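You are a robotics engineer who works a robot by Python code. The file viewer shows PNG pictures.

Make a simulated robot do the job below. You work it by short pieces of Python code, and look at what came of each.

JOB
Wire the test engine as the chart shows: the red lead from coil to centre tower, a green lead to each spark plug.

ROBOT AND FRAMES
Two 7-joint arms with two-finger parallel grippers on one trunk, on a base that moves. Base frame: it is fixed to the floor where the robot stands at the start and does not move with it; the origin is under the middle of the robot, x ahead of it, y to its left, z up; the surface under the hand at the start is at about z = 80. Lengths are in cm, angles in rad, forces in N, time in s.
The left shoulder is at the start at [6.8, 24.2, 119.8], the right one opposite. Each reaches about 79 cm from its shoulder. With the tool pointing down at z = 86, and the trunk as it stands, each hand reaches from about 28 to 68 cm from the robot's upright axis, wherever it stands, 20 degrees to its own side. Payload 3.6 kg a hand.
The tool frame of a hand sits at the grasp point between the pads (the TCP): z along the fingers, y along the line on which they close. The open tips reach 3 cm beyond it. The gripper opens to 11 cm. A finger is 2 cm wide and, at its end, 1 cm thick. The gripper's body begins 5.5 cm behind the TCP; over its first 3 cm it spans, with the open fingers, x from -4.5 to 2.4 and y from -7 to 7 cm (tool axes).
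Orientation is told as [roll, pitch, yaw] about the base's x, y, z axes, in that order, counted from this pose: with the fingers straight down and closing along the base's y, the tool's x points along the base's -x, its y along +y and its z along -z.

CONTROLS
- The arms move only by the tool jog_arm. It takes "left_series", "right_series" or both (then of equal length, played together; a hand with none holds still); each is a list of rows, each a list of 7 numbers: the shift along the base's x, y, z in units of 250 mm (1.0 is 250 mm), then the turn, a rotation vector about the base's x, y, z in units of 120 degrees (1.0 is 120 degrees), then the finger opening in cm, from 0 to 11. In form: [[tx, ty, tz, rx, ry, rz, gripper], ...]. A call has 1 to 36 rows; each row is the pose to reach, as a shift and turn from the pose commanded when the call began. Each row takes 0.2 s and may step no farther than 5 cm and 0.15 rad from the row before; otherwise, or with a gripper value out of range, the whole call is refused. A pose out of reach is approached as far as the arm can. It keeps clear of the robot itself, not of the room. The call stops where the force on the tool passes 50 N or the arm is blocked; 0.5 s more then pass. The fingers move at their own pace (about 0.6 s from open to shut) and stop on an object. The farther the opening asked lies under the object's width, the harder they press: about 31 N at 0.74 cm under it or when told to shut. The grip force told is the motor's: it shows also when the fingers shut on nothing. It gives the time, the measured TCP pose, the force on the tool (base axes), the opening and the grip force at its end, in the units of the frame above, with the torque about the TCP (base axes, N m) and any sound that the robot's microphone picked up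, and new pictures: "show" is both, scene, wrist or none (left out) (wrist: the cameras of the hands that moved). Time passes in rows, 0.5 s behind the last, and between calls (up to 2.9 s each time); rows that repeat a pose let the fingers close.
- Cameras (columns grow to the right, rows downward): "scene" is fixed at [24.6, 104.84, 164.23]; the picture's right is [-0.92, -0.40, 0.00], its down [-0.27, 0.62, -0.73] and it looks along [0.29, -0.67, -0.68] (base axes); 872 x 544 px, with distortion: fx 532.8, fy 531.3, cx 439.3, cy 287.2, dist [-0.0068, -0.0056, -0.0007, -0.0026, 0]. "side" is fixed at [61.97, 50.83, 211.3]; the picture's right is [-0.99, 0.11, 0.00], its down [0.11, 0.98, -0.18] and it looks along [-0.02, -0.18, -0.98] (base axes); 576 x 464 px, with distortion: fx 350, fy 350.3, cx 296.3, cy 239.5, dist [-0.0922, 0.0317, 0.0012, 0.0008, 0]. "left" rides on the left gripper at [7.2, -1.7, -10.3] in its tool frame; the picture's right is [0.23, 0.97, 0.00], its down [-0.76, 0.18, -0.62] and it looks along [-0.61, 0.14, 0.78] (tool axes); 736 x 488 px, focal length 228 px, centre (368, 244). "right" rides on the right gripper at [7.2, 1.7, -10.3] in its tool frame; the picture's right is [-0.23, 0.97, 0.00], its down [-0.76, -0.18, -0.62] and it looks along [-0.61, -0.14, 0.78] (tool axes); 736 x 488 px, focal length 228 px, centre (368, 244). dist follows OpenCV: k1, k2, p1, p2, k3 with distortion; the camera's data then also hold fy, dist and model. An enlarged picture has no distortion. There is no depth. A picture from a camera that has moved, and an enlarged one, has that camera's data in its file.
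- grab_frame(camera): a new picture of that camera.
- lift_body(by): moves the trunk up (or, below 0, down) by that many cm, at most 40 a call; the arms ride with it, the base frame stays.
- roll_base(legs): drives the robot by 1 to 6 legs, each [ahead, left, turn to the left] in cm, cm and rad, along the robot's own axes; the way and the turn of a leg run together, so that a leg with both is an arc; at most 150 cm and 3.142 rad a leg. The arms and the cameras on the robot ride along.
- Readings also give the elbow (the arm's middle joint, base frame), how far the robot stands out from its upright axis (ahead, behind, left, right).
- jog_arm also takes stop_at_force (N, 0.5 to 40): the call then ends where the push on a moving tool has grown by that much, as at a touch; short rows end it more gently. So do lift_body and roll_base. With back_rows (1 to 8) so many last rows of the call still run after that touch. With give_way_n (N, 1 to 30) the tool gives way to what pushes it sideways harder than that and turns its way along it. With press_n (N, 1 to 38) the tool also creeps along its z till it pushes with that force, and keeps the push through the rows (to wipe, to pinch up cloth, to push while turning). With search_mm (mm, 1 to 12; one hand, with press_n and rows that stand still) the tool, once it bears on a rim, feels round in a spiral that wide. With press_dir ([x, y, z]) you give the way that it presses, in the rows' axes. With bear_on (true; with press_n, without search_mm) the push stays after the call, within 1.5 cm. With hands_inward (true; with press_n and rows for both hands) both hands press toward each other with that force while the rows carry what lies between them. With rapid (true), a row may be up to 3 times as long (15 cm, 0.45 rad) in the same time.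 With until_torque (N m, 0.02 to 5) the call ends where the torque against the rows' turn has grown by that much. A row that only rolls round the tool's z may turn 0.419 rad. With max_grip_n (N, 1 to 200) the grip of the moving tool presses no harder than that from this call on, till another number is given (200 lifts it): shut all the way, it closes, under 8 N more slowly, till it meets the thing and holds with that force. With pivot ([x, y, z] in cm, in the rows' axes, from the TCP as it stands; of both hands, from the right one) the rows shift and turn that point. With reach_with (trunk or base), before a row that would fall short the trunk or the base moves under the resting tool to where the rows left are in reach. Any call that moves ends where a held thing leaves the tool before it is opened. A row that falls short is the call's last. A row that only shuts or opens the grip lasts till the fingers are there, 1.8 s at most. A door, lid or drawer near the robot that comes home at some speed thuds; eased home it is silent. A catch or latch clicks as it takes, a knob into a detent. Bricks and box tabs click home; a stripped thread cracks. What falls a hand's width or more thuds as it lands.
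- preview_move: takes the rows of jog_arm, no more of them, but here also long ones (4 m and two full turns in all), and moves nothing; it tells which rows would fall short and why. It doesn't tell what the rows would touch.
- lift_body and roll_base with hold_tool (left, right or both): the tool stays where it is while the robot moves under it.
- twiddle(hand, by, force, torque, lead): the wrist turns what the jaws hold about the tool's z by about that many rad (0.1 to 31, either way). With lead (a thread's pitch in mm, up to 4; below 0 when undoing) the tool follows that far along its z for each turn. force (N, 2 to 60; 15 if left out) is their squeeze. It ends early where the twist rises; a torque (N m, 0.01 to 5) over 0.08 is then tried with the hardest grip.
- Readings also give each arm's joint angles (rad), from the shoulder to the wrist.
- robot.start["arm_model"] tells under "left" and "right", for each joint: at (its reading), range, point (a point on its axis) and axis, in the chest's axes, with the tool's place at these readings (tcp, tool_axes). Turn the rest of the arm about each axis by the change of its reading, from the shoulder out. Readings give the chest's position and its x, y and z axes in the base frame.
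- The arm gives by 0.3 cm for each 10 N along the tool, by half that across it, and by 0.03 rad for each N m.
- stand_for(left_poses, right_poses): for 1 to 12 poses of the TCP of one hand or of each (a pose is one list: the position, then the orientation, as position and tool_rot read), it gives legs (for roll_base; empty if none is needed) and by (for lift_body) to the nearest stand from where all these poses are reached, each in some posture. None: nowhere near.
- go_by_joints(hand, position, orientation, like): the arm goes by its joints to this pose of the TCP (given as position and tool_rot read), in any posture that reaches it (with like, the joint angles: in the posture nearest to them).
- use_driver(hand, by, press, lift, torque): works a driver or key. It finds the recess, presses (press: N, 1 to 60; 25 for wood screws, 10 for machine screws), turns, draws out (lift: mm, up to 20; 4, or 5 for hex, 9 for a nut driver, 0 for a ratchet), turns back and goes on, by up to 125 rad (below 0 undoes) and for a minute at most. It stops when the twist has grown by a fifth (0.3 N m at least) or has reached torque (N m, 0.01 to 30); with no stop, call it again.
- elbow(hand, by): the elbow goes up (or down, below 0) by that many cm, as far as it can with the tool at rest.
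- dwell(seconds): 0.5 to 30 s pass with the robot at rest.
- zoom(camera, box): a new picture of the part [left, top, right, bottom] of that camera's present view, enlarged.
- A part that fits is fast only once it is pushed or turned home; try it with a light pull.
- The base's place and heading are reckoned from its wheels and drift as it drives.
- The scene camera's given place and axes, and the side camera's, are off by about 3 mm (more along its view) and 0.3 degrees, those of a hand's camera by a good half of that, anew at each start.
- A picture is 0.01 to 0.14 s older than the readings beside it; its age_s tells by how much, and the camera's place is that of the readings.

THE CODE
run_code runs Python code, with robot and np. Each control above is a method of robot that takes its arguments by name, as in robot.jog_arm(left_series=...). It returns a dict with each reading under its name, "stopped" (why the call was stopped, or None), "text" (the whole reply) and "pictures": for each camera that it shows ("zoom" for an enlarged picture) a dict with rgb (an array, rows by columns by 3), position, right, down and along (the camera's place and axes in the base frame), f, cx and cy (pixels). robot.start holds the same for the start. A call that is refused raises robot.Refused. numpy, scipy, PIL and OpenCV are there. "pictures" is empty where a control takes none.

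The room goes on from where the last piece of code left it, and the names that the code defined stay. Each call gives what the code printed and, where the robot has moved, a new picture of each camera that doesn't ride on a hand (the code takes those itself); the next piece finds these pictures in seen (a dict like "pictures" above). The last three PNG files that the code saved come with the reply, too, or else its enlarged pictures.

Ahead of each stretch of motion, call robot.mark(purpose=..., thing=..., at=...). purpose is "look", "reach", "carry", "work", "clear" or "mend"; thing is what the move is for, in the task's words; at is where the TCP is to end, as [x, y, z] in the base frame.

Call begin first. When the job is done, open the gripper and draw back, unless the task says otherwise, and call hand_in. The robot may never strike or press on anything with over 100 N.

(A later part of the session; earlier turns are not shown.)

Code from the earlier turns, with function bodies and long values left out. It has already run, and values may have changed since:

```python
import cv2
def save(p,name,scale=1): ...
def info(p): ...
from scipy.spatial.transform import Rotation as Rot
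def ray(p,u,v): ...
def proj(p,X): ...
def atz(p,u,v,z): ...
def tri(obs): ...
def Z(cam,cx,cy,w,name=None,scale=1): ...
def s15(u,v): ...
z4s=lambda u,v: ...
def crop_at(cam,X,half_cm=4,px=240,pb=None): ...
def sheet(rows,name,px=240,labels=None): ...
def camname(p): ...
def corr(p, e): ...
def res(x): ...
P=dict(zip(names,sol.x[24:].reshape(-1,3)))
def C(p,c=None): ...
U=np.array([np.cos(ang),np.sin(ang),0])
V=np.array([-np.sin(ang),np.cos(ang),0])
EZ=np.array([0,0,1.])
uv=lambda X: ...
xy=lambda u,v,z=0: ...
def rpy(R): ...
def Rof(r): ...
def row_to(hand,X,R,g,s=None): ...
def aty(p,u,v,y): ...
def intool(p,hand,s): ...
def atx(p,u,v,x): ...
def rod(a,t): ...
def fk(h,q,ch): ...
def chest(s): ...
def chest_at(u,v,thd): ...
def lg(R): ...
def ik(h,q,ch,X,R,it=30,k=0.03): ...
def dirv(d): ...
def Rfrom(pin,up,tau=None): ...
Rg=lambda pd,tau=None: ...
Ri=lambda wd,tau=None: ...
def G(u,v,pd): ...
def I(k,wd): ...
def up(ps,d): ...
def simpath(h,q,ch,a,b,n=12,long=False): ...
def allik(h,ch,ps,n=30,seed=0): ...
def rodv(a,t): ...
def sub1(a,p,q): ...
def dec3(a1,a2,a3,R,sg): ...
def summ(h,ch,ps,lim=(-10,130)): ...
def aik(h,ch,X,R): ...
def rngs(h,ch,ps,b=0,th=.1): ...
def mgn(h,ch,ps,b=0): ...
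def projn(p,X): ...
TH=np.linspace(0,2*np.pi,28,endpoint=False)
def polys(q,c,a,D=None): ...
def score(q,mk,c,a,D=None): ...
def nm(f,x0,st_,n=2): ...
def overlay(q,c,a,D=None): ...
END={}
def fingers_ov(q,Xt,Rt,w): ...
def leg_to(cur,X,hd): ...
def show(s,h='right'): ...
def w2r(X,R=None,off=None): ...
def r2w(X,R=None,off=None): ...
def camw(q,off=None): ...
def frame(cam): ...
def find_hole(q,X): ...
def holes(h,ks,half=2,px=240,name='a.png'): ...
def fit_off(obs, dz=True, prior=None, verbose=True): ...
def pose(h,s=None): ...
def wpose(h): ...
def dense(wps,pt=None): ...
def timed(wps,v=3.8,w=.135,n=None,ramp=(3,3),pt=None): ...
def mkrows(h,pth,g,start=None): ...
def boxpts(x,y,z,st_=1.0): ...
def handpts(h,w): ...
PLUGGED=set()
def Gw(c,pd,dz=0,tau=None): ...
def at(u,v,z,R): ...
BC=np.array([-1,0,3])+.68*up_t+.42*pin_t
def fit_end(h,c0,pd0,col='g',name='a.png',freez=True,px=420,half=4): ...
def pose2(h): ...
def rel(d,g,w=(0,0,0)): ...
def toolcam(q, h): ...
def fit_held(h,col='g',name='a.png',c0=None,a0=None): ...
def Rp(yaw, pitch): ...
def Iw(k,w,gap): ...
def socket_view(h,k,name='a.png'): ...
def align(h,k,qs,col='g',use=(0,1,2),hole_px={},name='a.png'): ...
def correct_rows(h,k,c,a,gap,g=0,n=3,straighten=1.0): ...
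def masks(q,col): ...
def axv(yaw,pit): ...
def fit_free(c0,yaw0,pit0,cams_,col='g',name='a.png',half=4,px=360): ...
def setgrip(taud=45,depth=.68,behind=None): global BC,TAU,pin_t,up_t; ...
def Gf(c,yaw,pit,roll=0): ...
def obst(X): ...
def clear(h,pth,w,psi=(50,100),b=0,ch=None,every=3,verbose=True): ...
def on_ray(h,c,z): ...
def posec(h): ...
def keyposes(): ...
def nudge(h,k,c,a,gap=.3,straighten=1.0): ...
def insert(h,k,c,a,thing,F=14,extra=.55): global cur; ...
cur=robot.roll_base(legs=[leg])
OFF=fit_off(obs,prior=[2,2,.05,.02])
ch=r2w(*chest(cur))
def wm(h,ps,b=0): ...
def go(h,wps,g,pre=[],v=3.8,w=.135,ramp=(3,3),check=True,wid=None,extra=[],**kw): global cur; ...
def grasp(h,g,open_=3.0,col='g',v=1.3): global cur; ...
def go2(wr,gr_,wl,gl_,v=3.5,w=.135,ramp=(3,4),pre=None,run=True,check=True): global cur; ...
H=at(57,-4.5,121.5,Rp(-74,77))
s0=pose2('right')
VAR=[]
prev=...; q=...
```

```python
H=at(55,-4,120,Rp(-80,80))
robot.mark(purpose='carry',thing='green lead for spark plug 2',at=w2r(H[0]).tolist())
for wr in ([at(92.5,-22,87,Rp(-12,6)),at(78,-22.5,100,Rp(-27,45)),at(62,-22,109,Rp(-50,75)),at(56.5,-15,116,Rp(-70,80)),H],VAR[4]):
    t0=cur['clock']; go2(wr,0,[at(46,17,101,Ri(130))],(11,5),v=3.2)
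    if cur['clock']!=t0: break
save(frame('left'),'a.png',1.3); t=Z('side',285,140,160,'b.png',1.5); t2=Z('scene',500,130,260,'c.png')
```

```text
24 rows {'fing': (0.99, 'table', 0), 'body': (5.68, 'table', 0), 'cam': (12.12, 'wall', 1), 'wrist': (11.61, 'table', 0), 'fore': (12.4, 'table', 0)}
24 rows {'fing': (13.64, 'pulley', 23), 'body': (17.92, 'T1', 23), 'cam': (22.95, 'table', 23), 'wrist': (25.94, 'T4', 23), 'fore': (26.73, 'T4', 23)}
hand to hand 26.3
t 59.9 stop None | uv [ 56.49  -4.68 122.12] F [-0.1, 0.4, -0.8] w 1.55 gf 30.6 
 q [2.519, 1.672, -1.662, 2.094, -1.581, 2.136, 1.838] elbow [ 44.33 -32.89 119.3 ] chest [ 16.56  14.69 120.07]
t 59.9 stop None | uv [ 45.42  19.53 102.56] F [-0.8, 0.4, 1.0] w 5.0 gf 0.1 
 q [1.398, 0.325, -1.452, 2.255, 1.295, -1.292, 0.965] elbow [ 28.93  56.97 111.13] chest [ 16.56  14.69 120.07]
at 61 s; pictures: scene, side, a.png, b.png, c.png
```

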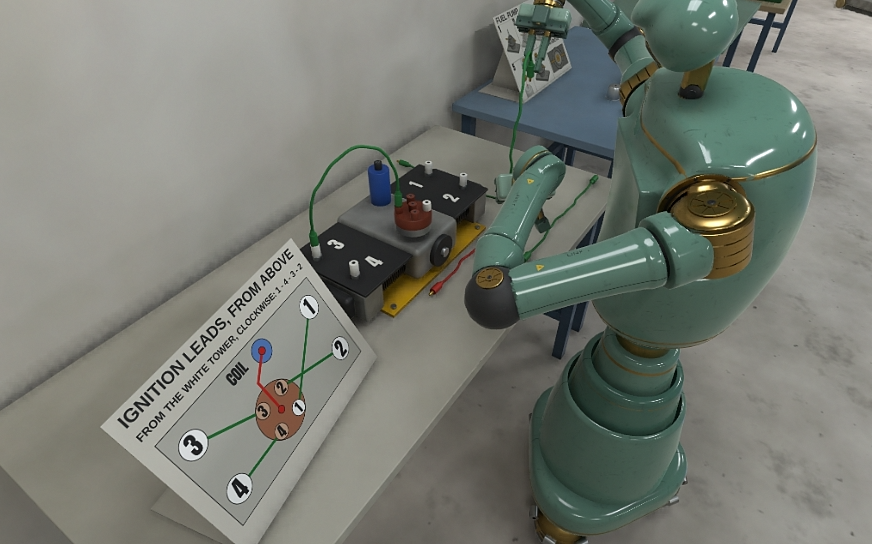

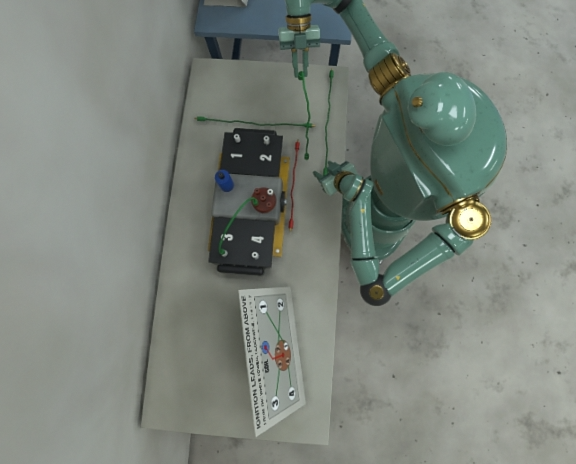

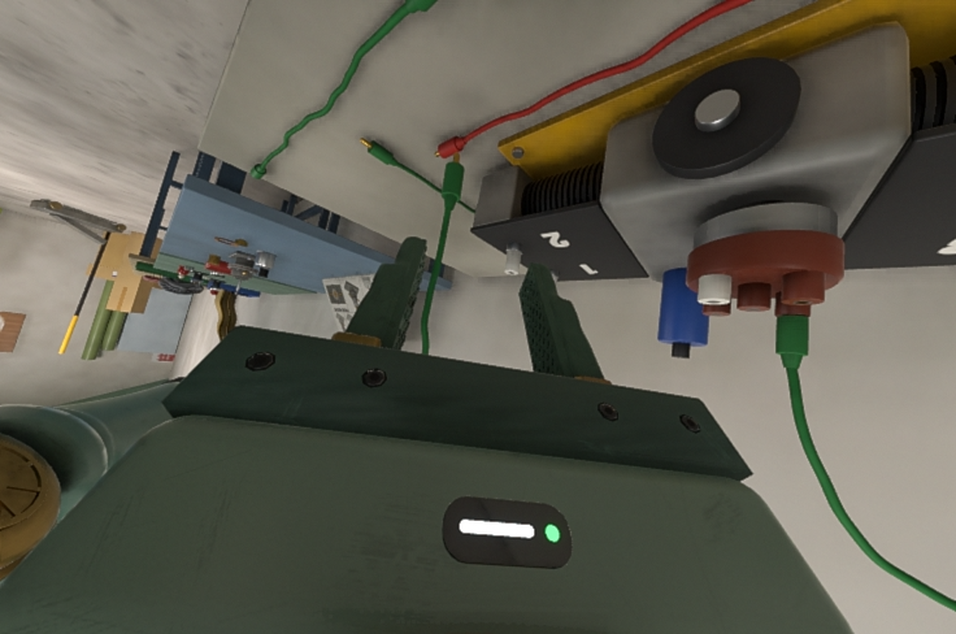

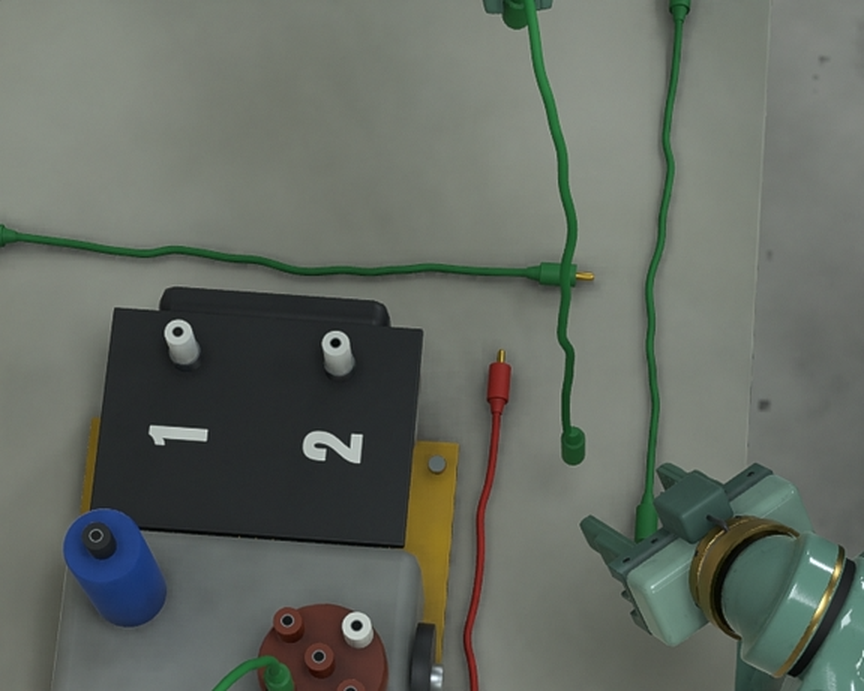

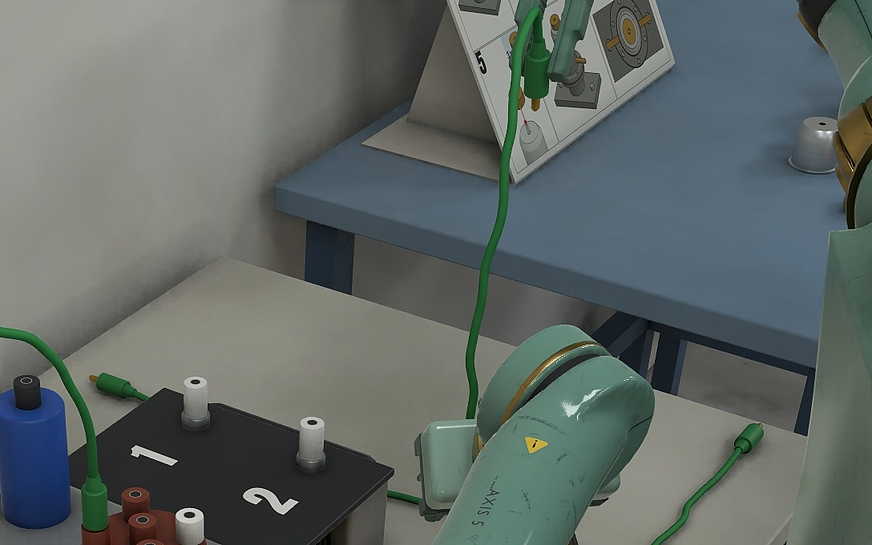

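```python
pl=frame('left'); c0,r=tri([(camw(C(pl)),452/1.3,182/1.3),(C(t,'side'),573/1.5,446/1.5)]); print(uv(c0),r)
def fit_hang(c0,cams_,col='g',name='a.png',half=4,px=360,a0=(0,0)):
    qs=[]
    for cm in cams_:
        q=crop_at(cm,w2r(c0),half,px,frame(cm)) if cm in('left','right') else crop_at(cm,c0,half,px)
        if q is not None: qs.append(camw(C(q)) if cm in('left','right') else C(q))
    mk=[masks(q,col) for q in qs]; ax=lambda x:np.array([x[3],x[4],-1])/np.sqrt(1+x[3]**2+x[4]**2)
    x=nm(lambda x:-sum(score(q,m,x[:3],ax(x)) for q,m in zip(qs,mk)),[*c0,*a0],[.3,.3,.3,.15,.15],3)
    sheet([[overlay(q,x[:3],ax(x)) for q in qs]],name,px); print('boot',uv(x[:3]),'axis',uv(ax(x))); return x[:3],ax(x)
cH,aH=fit_hang(c0,['left','side'])
hc,ha=fit_held('right',name='b.png')
ims=[]
for h in('right','left'):
    Xt,Rt=pose(h); w_=cur[h+'_grip_width']
    ims.append(fingers_ov(toolcam(crop_at(h,Xt+Rt@[0,0,2],4,600,frame(h)),h),np.zeros(3),np.eye(3),w_))
    print(h,ims[-1]['position'])
sheet([ims],'c.png',600)
```

```text
[49.54  9.73 91.89] [0.17, 0.17]
boot [51.42  8.82 90.69] axis [-0.01 -0.   -1.  ]
held: along 0.06 side 0.01 up -0.02 | yaw 0.1 pitch 2.1 deg
right [  7.22   1.65 -10.17]
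left [  7.04  -1.57 -10.16]
at 61 s; pictures: a.png, b.png, c.png
```

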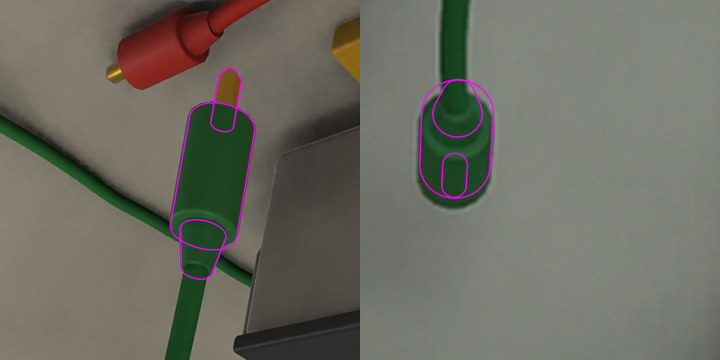

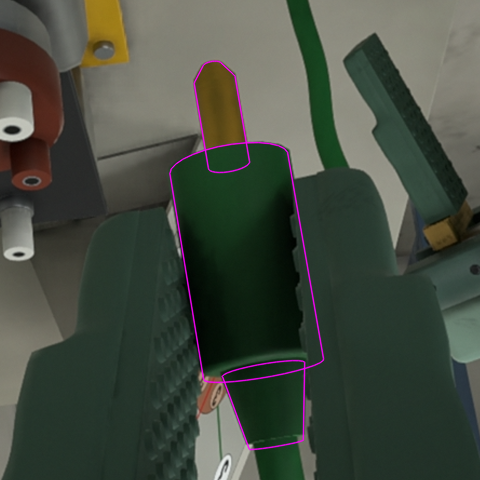

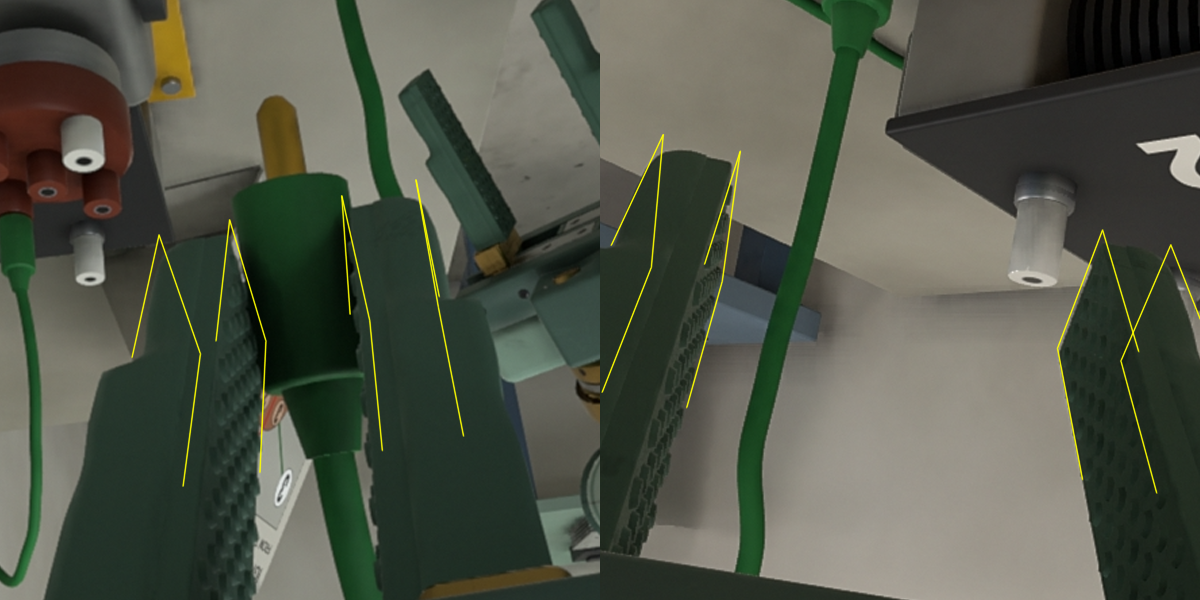

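```python
BCr=BC.copy()
def Gh(c,a,w):
    u_=dirv(w); u_=u_-a*(u_@a); u_/=np.linalg.norm(u_); R=Rfrom(a,u_); return c-R@BC,R
setgrip(45,.85); g=Gh(cH,aH,130)
robot.mark(purpose='reach',thing='hanging end of the green lead for spark plug 2',at=w2r(g[0]).tolist())
if go('left',[(g[0]+3.5*dirv(130)+.5*EZ,g[1])],5.0):
    cH1,aH1=fit_hang(cH,['left','side','right']); print(cur['clock'])
```

```text
6 rows {'fing': (8.38, 'block', 5), 'body': (10.26, 'pulley', 5), 'cam': (13.17, 'table', 5), 'wrist': (18.1, 'pulley', 5), 'fore': (18.9, 'pulley', 5)}
t 62.9 stop None | uv [49.06 14.06 92.62] F [0.0, 0.1, -0.2] w 5.0 gf 0.1 
 q [1.182, 0.14, -1.574, 1.958, 1.011, -1.157, 0.846] elbow [ 29.67  51.12 104.22] chest [ 16.55  14.7  120.07]
boot [51.48  8.59 90.51] axis [-0.04  0.01 -1.  ]
62.9
at 63 s; pictures: scene, side, a.png
```

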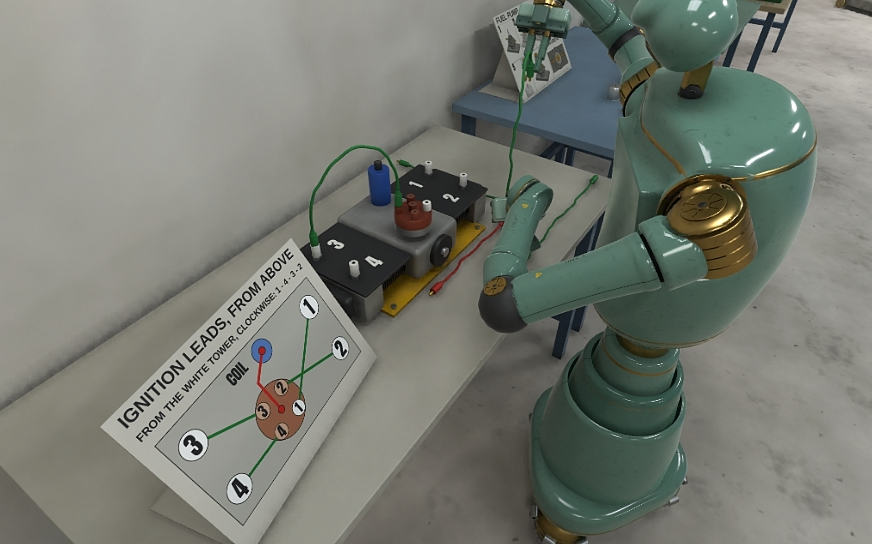

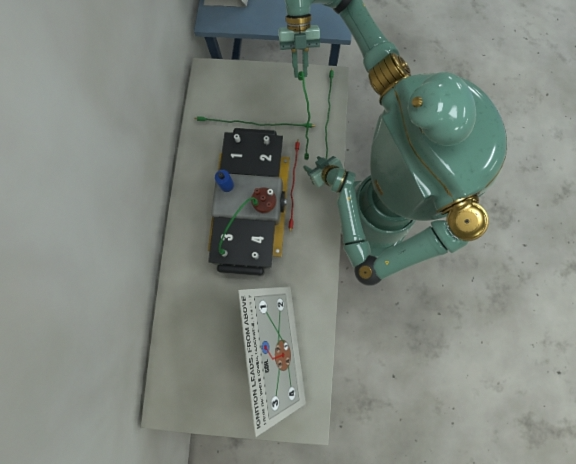

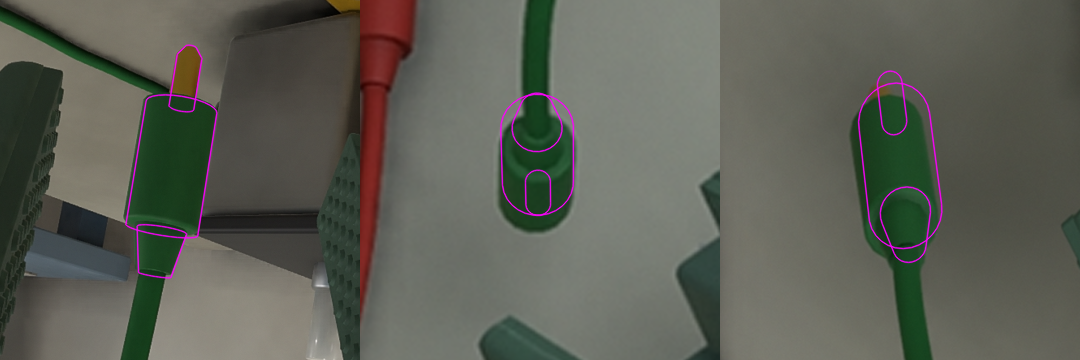

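```python
cL,aL=fit_hang(cH1,['left'],name='b.png'); cS,aS=fit_hang(cH1,['side','right'],name='b.png')
pl=frame('left'); ims=[]
for k in('R_r','B_near','C_l'):
    q=crop_at('left',w2r(END[k][0]),4,360,pl)
    if q is not None: ims.append(overlay(camw(C(q)),np.r_[END[k][0][:2],81.0],dirv(END[k][1])))
for X in(P['P2'],xy(59.65,7.55,81.57),P['T1']):
    q=crop_at('left',w2r(X),2,360,pl)
    if q is None: continue
    q=camw(C(q)); im=q['rgb'].copy(); cv2.polylines(im,[np.round(projn(q,X+.9*np.c_[np.cos(TH),np.sin(TH),0*TH])*16).astype(np.int32)],True,(0,255,255),1,cv2.LINE_AA,4); ims.append(dict(q,rgb=im))
sheet([ims[:3],ims[3:]],'a.png',360)
```

```text
boot [51.38  8.64 90.53] axis [-0.01 -0.01 -1.  ]
boot [51.57  8.91 90.42] axis [-0.01 -0.   -1.  ]
at 63 s; pictures: b.png, a.png
```

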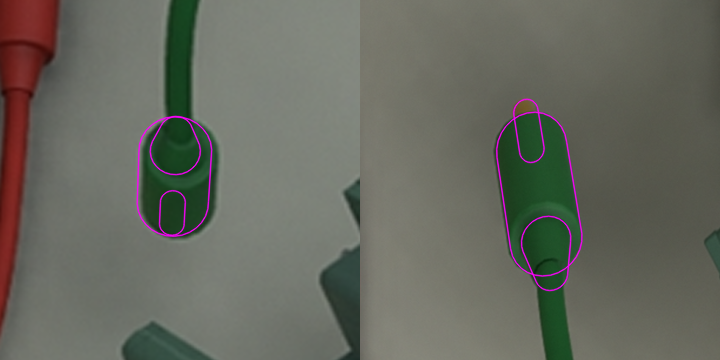

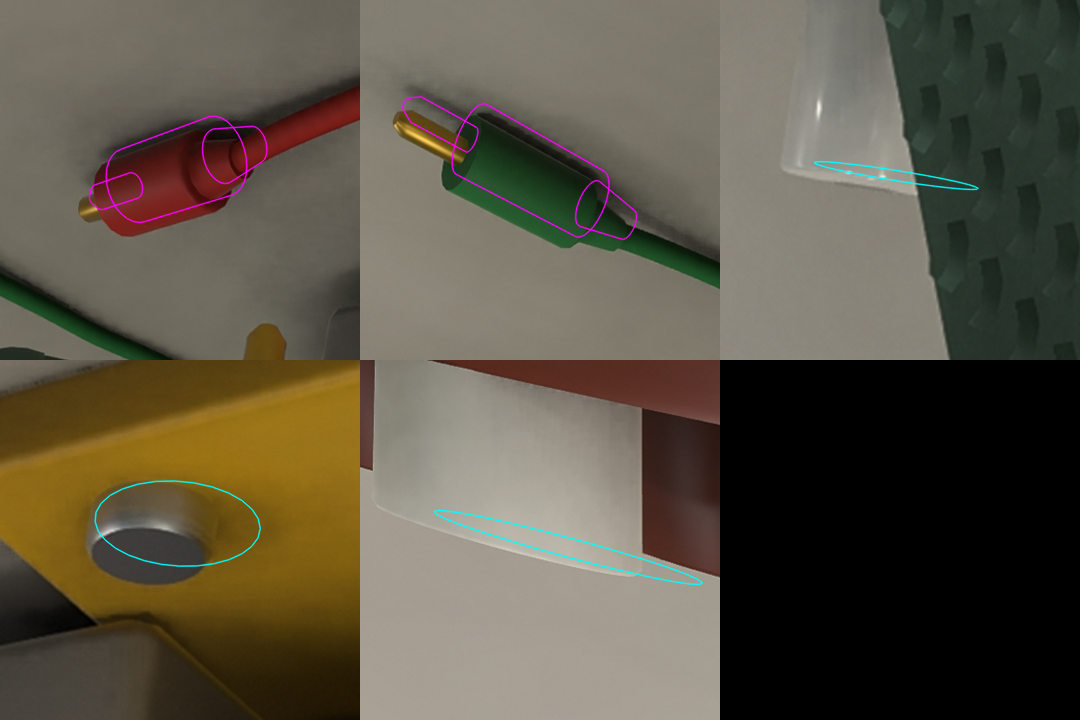

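```python
g=Gh(cL-.04*EZ,aL,130)
hcl,hal=grasp('left',g,open_=4.0)
OFF[:3]+=0.3*V+0.05*U
BCl=BC.copy()
```

```text
t 64.6 stop None | uv [51.15 11.19 92.07] F [0.3, 0.0, 0.3] w 1.53 gf 31.6 
 q [1.171, 0.035, -1.574, 1.826, 1.002, -1.124, 0.813] elbow [ 31.42  48.27 103.74] chest [ 16.56  14.69 120.07]
at [50.   10.15 92.38] aim [50.12 10.17 92.27]
held: along 0.15 side -0.02 up -0.02 | yaw -0.6 pitch 0.0 deg
at 65 s; pictures: scene, side, a.png
```

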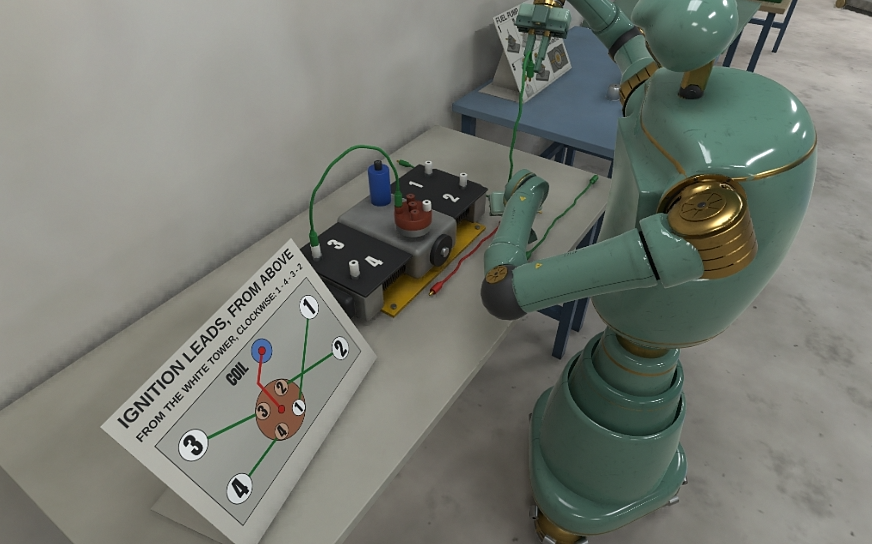

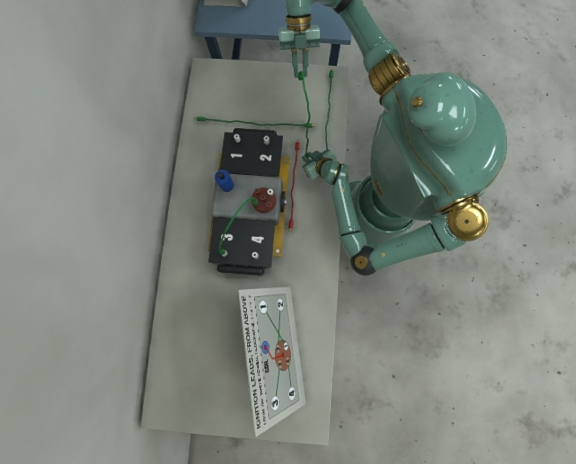

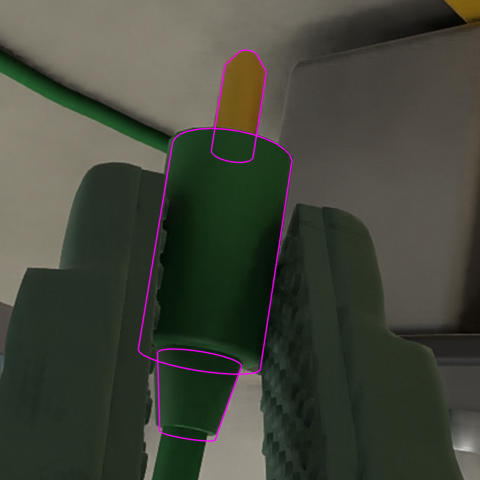

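```python
def Ih(k,w,gap,hc,ha):
    R=Ri(w); a=R@ha; x=np.cross(a,-EZ); R=Rot.from_rotvec(x).as_matrix()@R
    return P[k]+(2.8+gap)*EZ-R@hc,R
hc,ha=fit_held('right',name=None,c0=BCr)
tr=Ih('P2',272,.8,hc,ha); tl=Ih('T2',178,.8,hcl,hal)
robot.mark(purpose='carry',thing='green lead to tower 2 and spark plug 2',at=w2r(tl[0]).tolist())
if go2([at(62,0,108,Rp(276,88)),at(66.5,4,99.5,Ri(272)),tr],0,[at(53,11,99,Ri(138)),at(61,20,105,Ri(165)),at(67,25.4,104,Ri(177)),tl],0,v=2.8):
    qs,pb=socket_view('left','T2','a.png'); cl,al=align('left','T2',qs,name='a.png')
    qsr,pb=socket_view('right','P2','b.png'); cr,ar=align('right','P2',qsr,name='b.png')
```

```text
held: along 0.07 side 0.01 up -0.04 | yaw 0.1 pitch 2.3 deg
14 rows {'fing': (2.59, 'P2', 13), 'body': (10.14, 'P2', 13), 'cam': (14.01, 'cover', 13), 'wrist': (18.0, 'P2', 13), 'fore': (18.8, 'P2', 13)}
14 rows {'fing': (1.78, 'T3', 13), 'body': (7.57, 'T3', 13), 'cam': (11.03, 'T1', 13), 'wrist': (15.66, 'T1', 13), 'fore': (16.46, 'T1', 13)}
hand to hand 13.8
t 68.6 stop None | uv [67.97  2.98 98.51] F [-0.4, -0.4, 0.1] w 1.55 gf 31.3 
 q [1.986, 1.497, -2.14, 1.881, -1.105, 0.906, 1.738] elbow [ 48.74 -30.44 119.93] chest [ 16.57  14.7  120.06]
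t 68.6 stop None | uv [ 66.29  26.96 103.33] F [0.2, -0.3, -0.8] w 1.53 gf 30.8 
 q [1.443, 0.012, -1.365, 1.541, 1.114, -1.553, 1.44] elbow [ 34.39  49.38 112.22] chest [ 16.57  14.7  120.06]
 cam 0 hole [209.2 153.4] shift [-0.17  0.05 -0.31]
tip - hole (u,v,z) [ 0.04 -0.08  0.6 ] tilt deg [-0.7  -0.51] | in tool: along 0.36 side -0.18 up 0.06
 cam 0 hole [209.1 164.7] shift [ 0.06 -0.15 -0.32]
tip - hole (u,v,z) [ 0.1  -0.08  0.7 ] tilt deg [-0.25 -0.86] | in tool: along 0.32 side -0.01 up -0.05
at 69 s; pictures: scene, side, a.png, b.png
```

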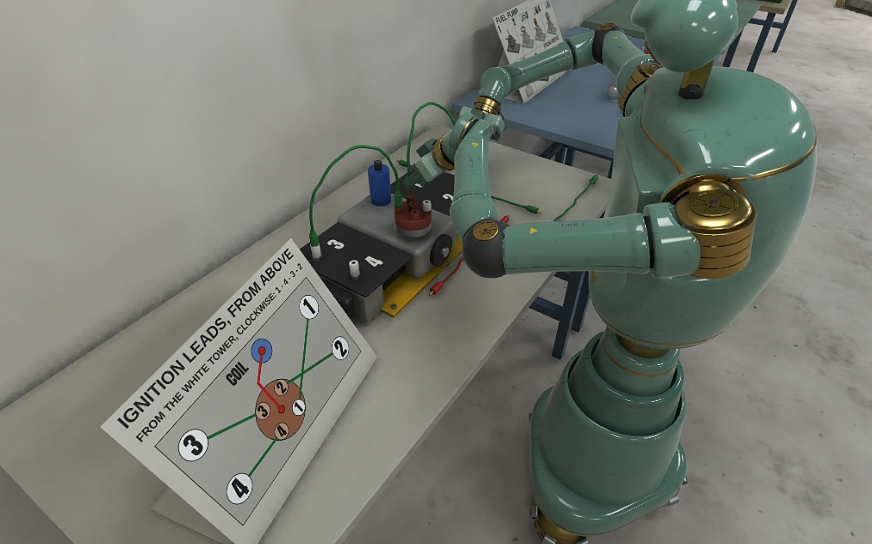

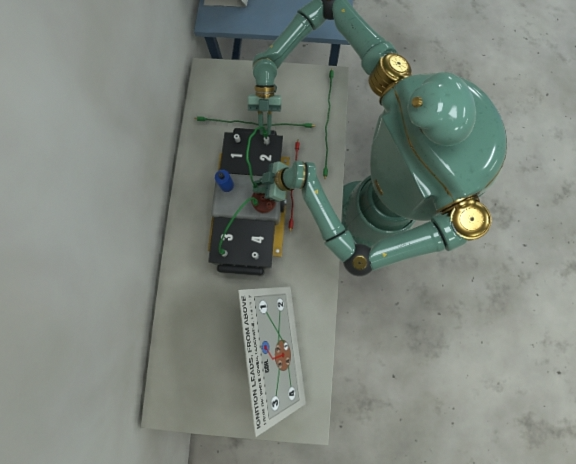

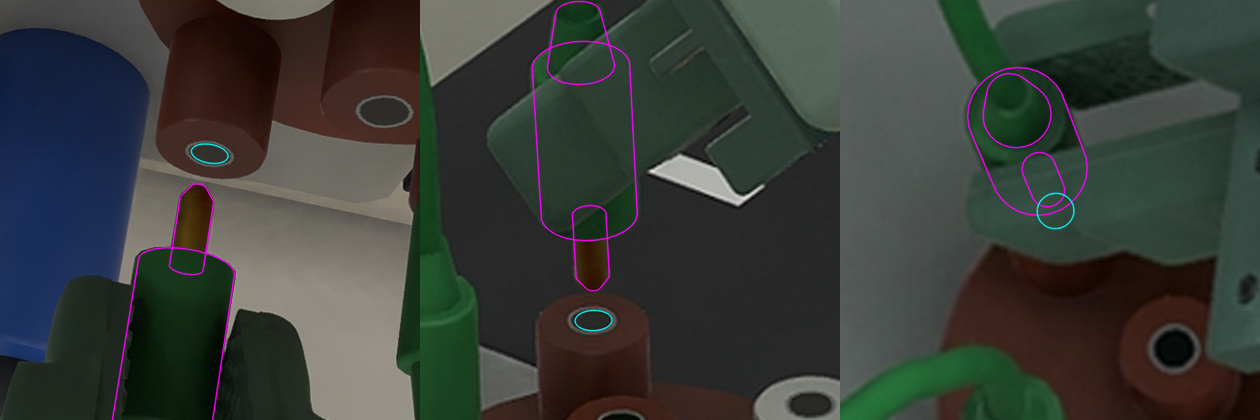

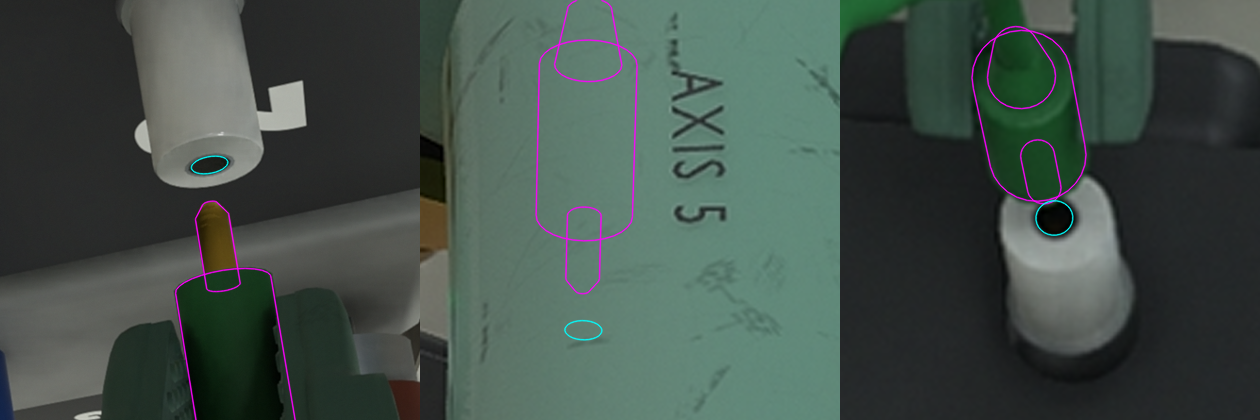

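```python
def seated(h): return 'snap' in str(cur.get('heard'))
insert('left','T2',cl,al,'green lead into tower 2')
if seated('left'):
    PLUGGED.add('T2')
    qsr,pb=socket_view('right','P2','b.png'); cr,ar=align('right','P2',qsr,use=(0,2),name='b.png')
    if np.linalg.norm((cr+2.8*ar-P['P2'])[:2])<.3 and -ar[2]>.998:
        insert('right','P2',cr,ar,'green lead into spark plug 2')
        if seated('right'): PLUGGED.add('P2')
qs,pb=socket_view('left','T2','a.png'); qsr,pb=socket_view('right','P2','b.png'); print(cur['left_force'],cur['right_force'])
```

```text
t 71.9 stop stopped in row 12 (left hand): the force on the tool changed by as much as was asked; the commanded pose now lies on the row's line, as far along as the tool got | uv [ 66.23  27.12 101.42] F [0.1, -1.7, -3.1] w 1.53 gf 31.2 
 q [1.403, 0.021, -1.382, 1.546, 1.051, -1.52, 1.447] elbow [ 34.02  49.5  110.9 ] chest [ 16.59  14.69 120.04]
went 1.91 need 2.00 heard None
[0.1, -1.7, -3.1] [-0.2, -0.2, -0.3]
at 72 s; pictures: scene, side, a.png, b.png
```

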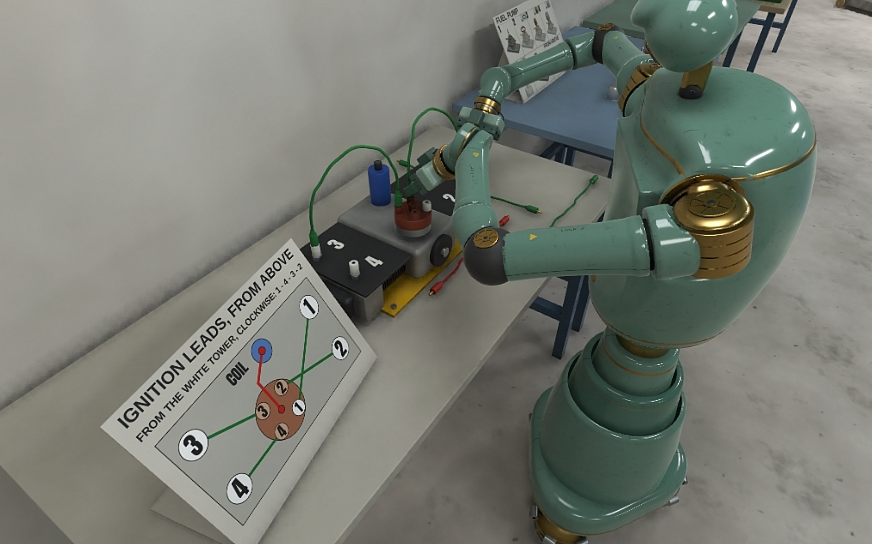

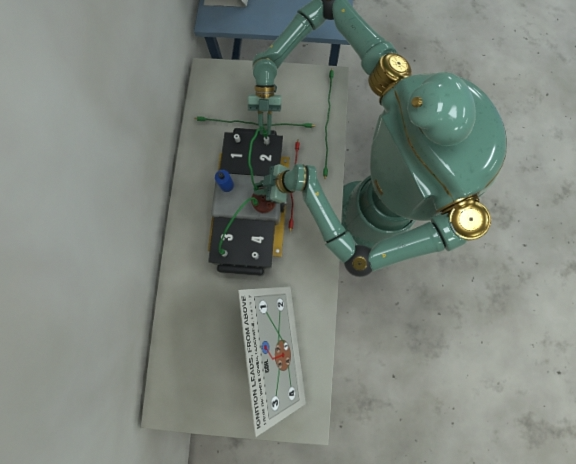

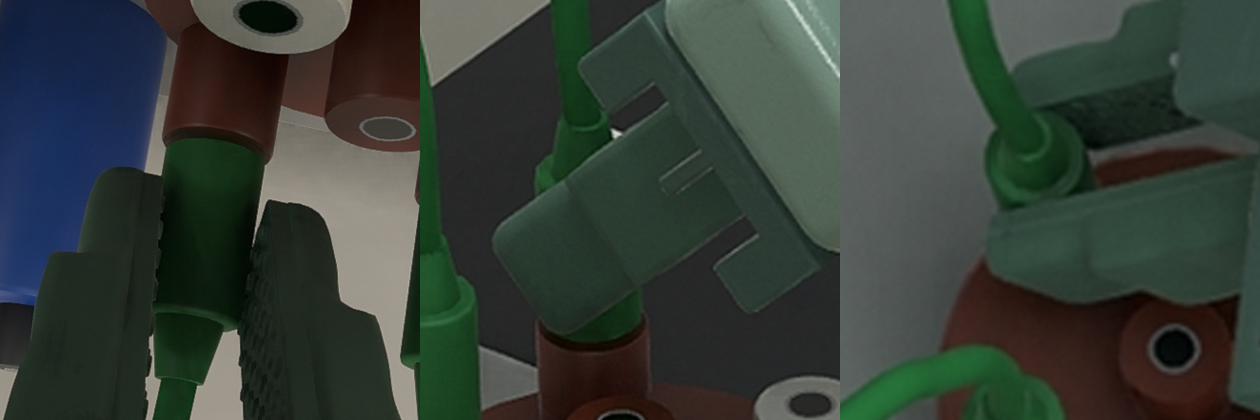

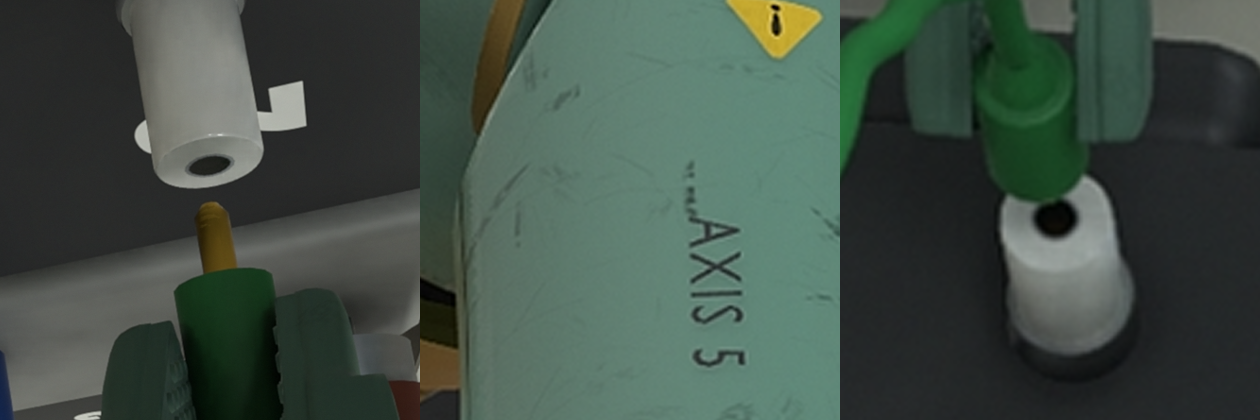

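```python
print(cur['text'][-200:])
def press_more(h,F=22):
    global cur
    z0=pose2(h)[0][2]
    cur=robot.jog_arm(**{h+'_series':[rel(-d*EZ,0) for d in(.15,.3,.45,.55,.65,.75)]},stop_at_force=F); print('press',cur['stopped'] and cur['stopped'][:20],cur[h+'_force'],round(pose2(h)[0][2]-z0,2),cur.get('heard'))
def pull(h,F=6):
    global cur
    z0=pose2(h)[0][2]; f0=cur[h+'_force'][2]; d=max(0.05,(F+f0)*.025)
    cur=robot.jog_arm(**{h+'_series':[rel(d/2*EZ,0),rel(d*EZ,0)]}); print('pull %.2f'%d,cur[h+'_force'],round(pose2(h)[0][2]-z0,2),cur.get('heard'))
press_more('left')
if cur['left_force'][2]>-5: pull('left',7)
qs,pb=socket_view('left','T2','a.png')
```

```text
34, 0.0005], [0.1296, 0.0405, 0.9907]]
stopped in row 12 (left hand): the force on the tool changed by as much as was asked; the commanded pose now lies on the row's line, as far along as the tool got
press None [-0.1, -1.5, 9.9] -0.04 snap
pull 0.42 [2.9, -1.0, 2.4] 0.02 None
at 74 s; pictures: scene, side, a.png
```

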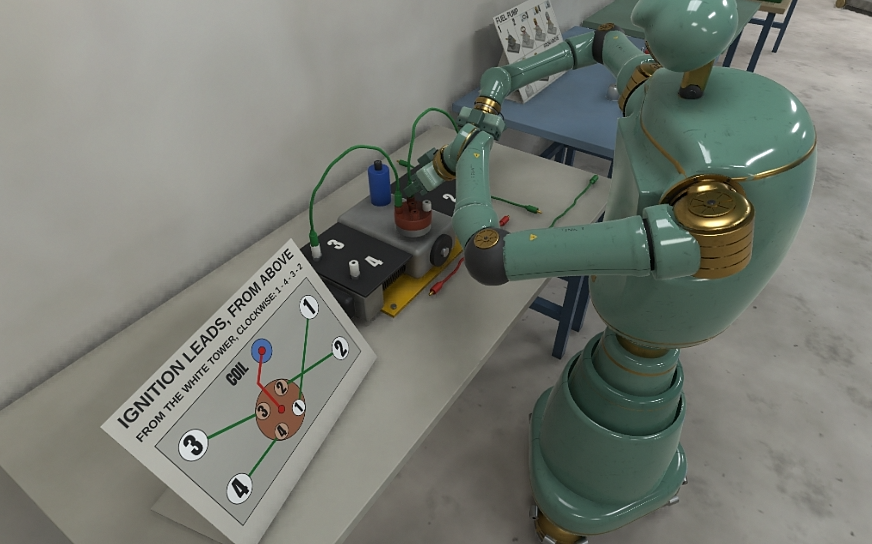

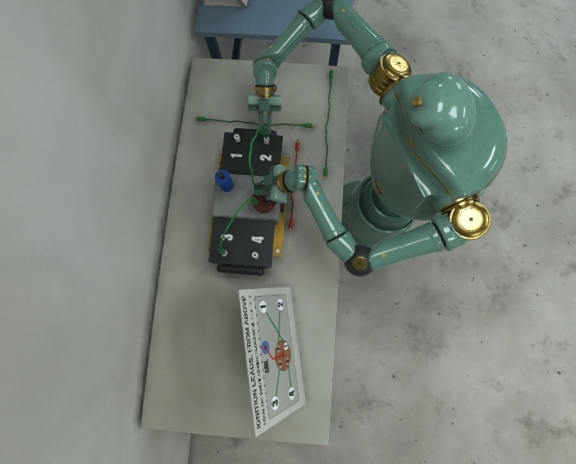

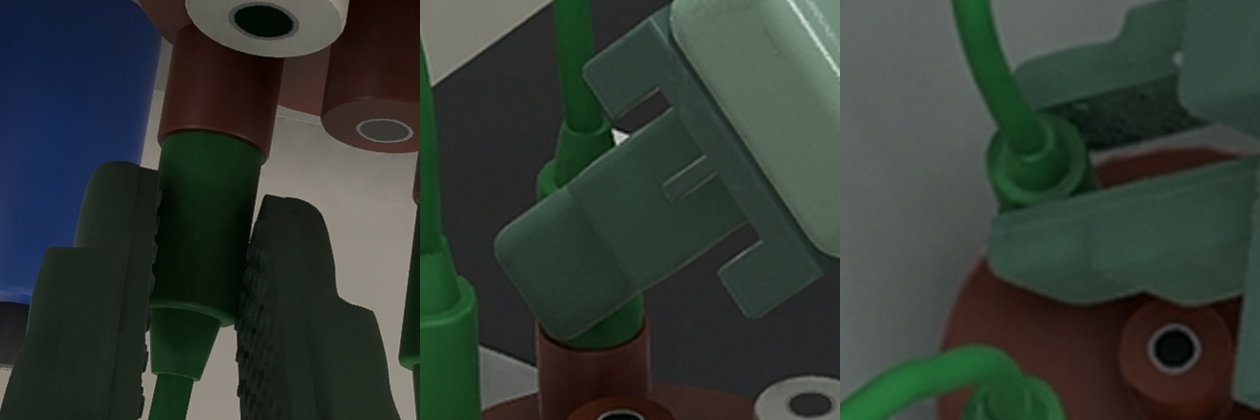

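```python
def seat_view(ks,cam='scene',half=2.6,px=400):
    ims=[]
    for k in ks:
        X=P[k]+1.6*EZ
        q=C(crop_at(cam,X,half,px)) if cam in('scene','side') else camw(C(crop_at(cam,w2r(X),half,px,frame(cam))))
        ims.append(q)
    return ims
A_=seat_view(['P3','T3','T2']); l0=seat_view(['T2'],'left')
def pull(h,F=5):
    global cur
    z0=pose2(h)[0][2]; f0=cur[h+'_force'][2]; d=max(0.05,(F+f0)*.05)
    cur=robot.jog_arm(**{h+'_series':[rel(d/2*EZ,0),rel(d*EZ,0)]}); print('pull %.2f'%d,cur[h+'_force'],round(pose2(h)[0][2]-z0,2),cur.get('heard'))
pull('left',5)
B_=seat_view(['T2']); l1=seat_view(['T2','T3'],'left')
sheet([A_,[overlay(q,P[k]+1.4*EZ,-EZ) for q,k in zip(A_[:2]+B_,['P3','T3','T2'])],l0+l1],'a.png',400)
```

```text
pull 0.37 [2.3, -2.1, -4.7] -0.05 None
at 75 s; pictures: scene, side, a.png
```

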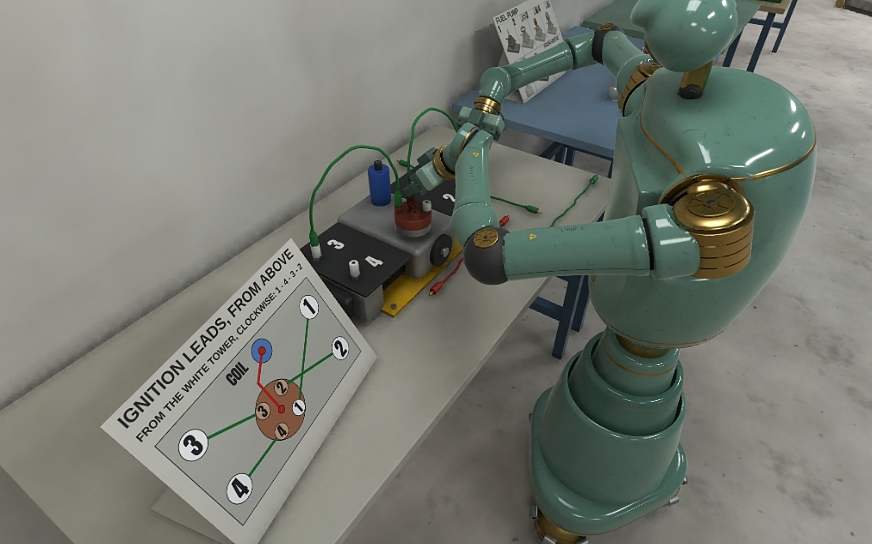

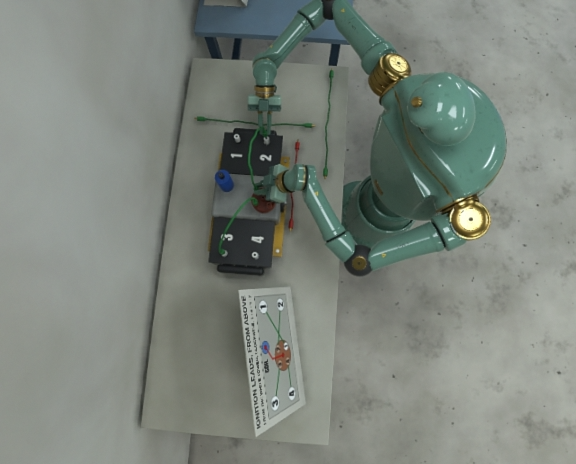

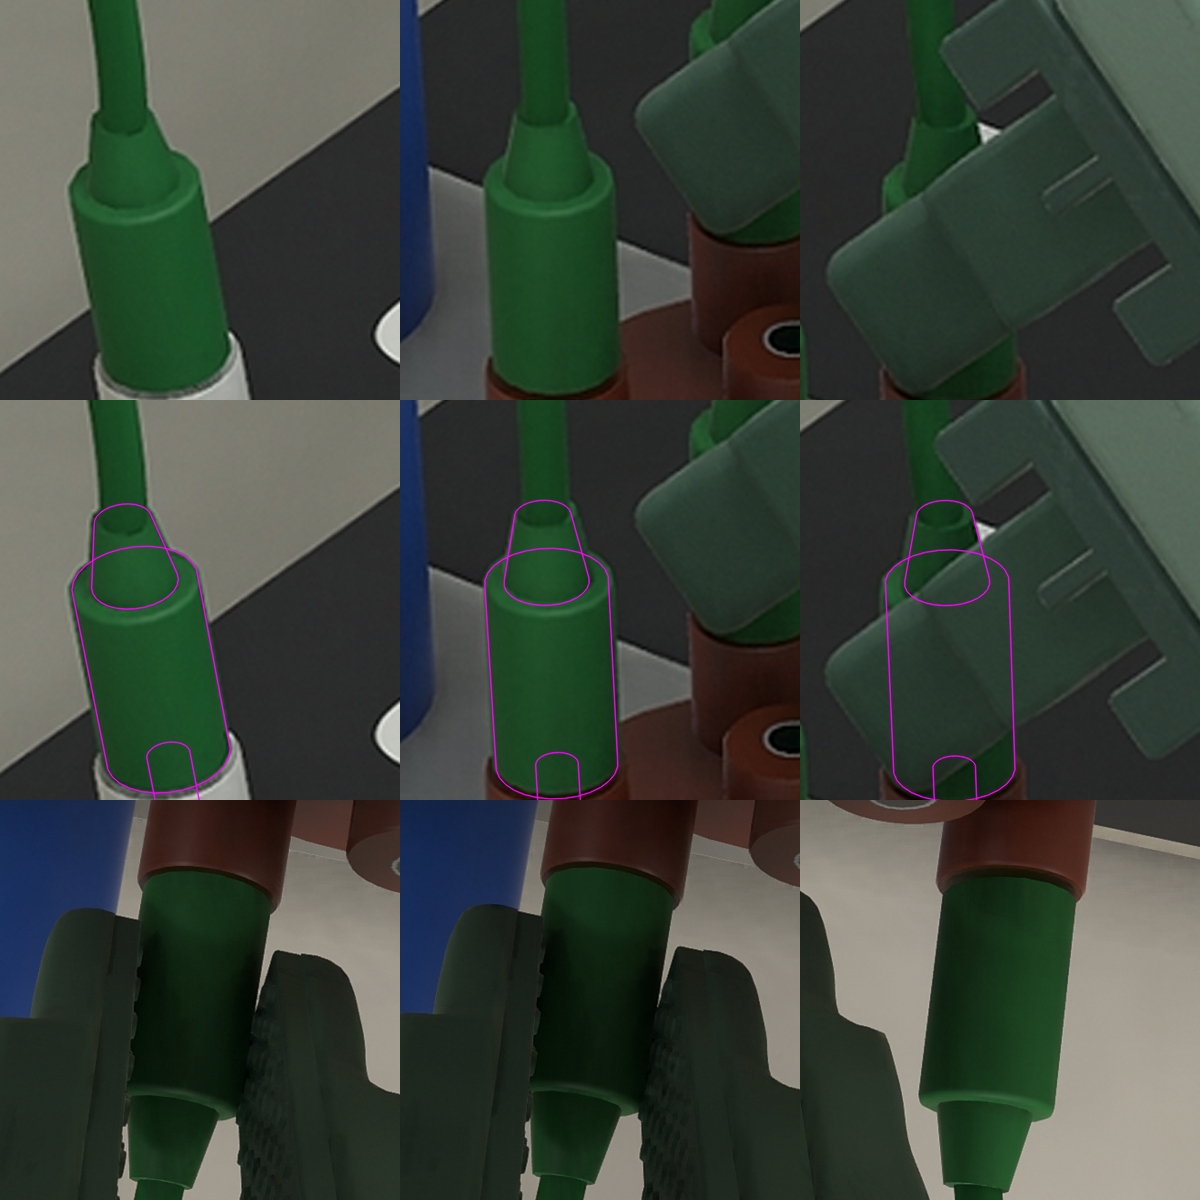

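```python
PLUGGED.add('T2'); pl=frame('left')
ims=[crop_at('left',w2r(P[k]+.3*EZ),1.3,560,pl) for k in('T2','T3')]+[crop_at('scene',P[k],1.3,560) for k in('T2','T3')]
for q in ims: q['rgb']=np.clip((q['rgb']/255.)**.6*290,0,255).astype(np.uint8)
sheet([ims[:2],ims[2:]],'a.png',560)
qsr,pb=socket_view('right','P2','b.png'); cr,ar=align('right','P2',qsr,use=(0,2),name='b.png')
```

```text
cam 0 hole [203.1 162.6] shift [-0.03 -0.12 -0.27]
tip - hole (u,v,z) [ 0.15 -0.1   0.67] tilt deg [-0.21 -1.01] | in tool: along 0.27 side 0.07 up -0.02
at 75 s; pictures: a.png, b.png
```

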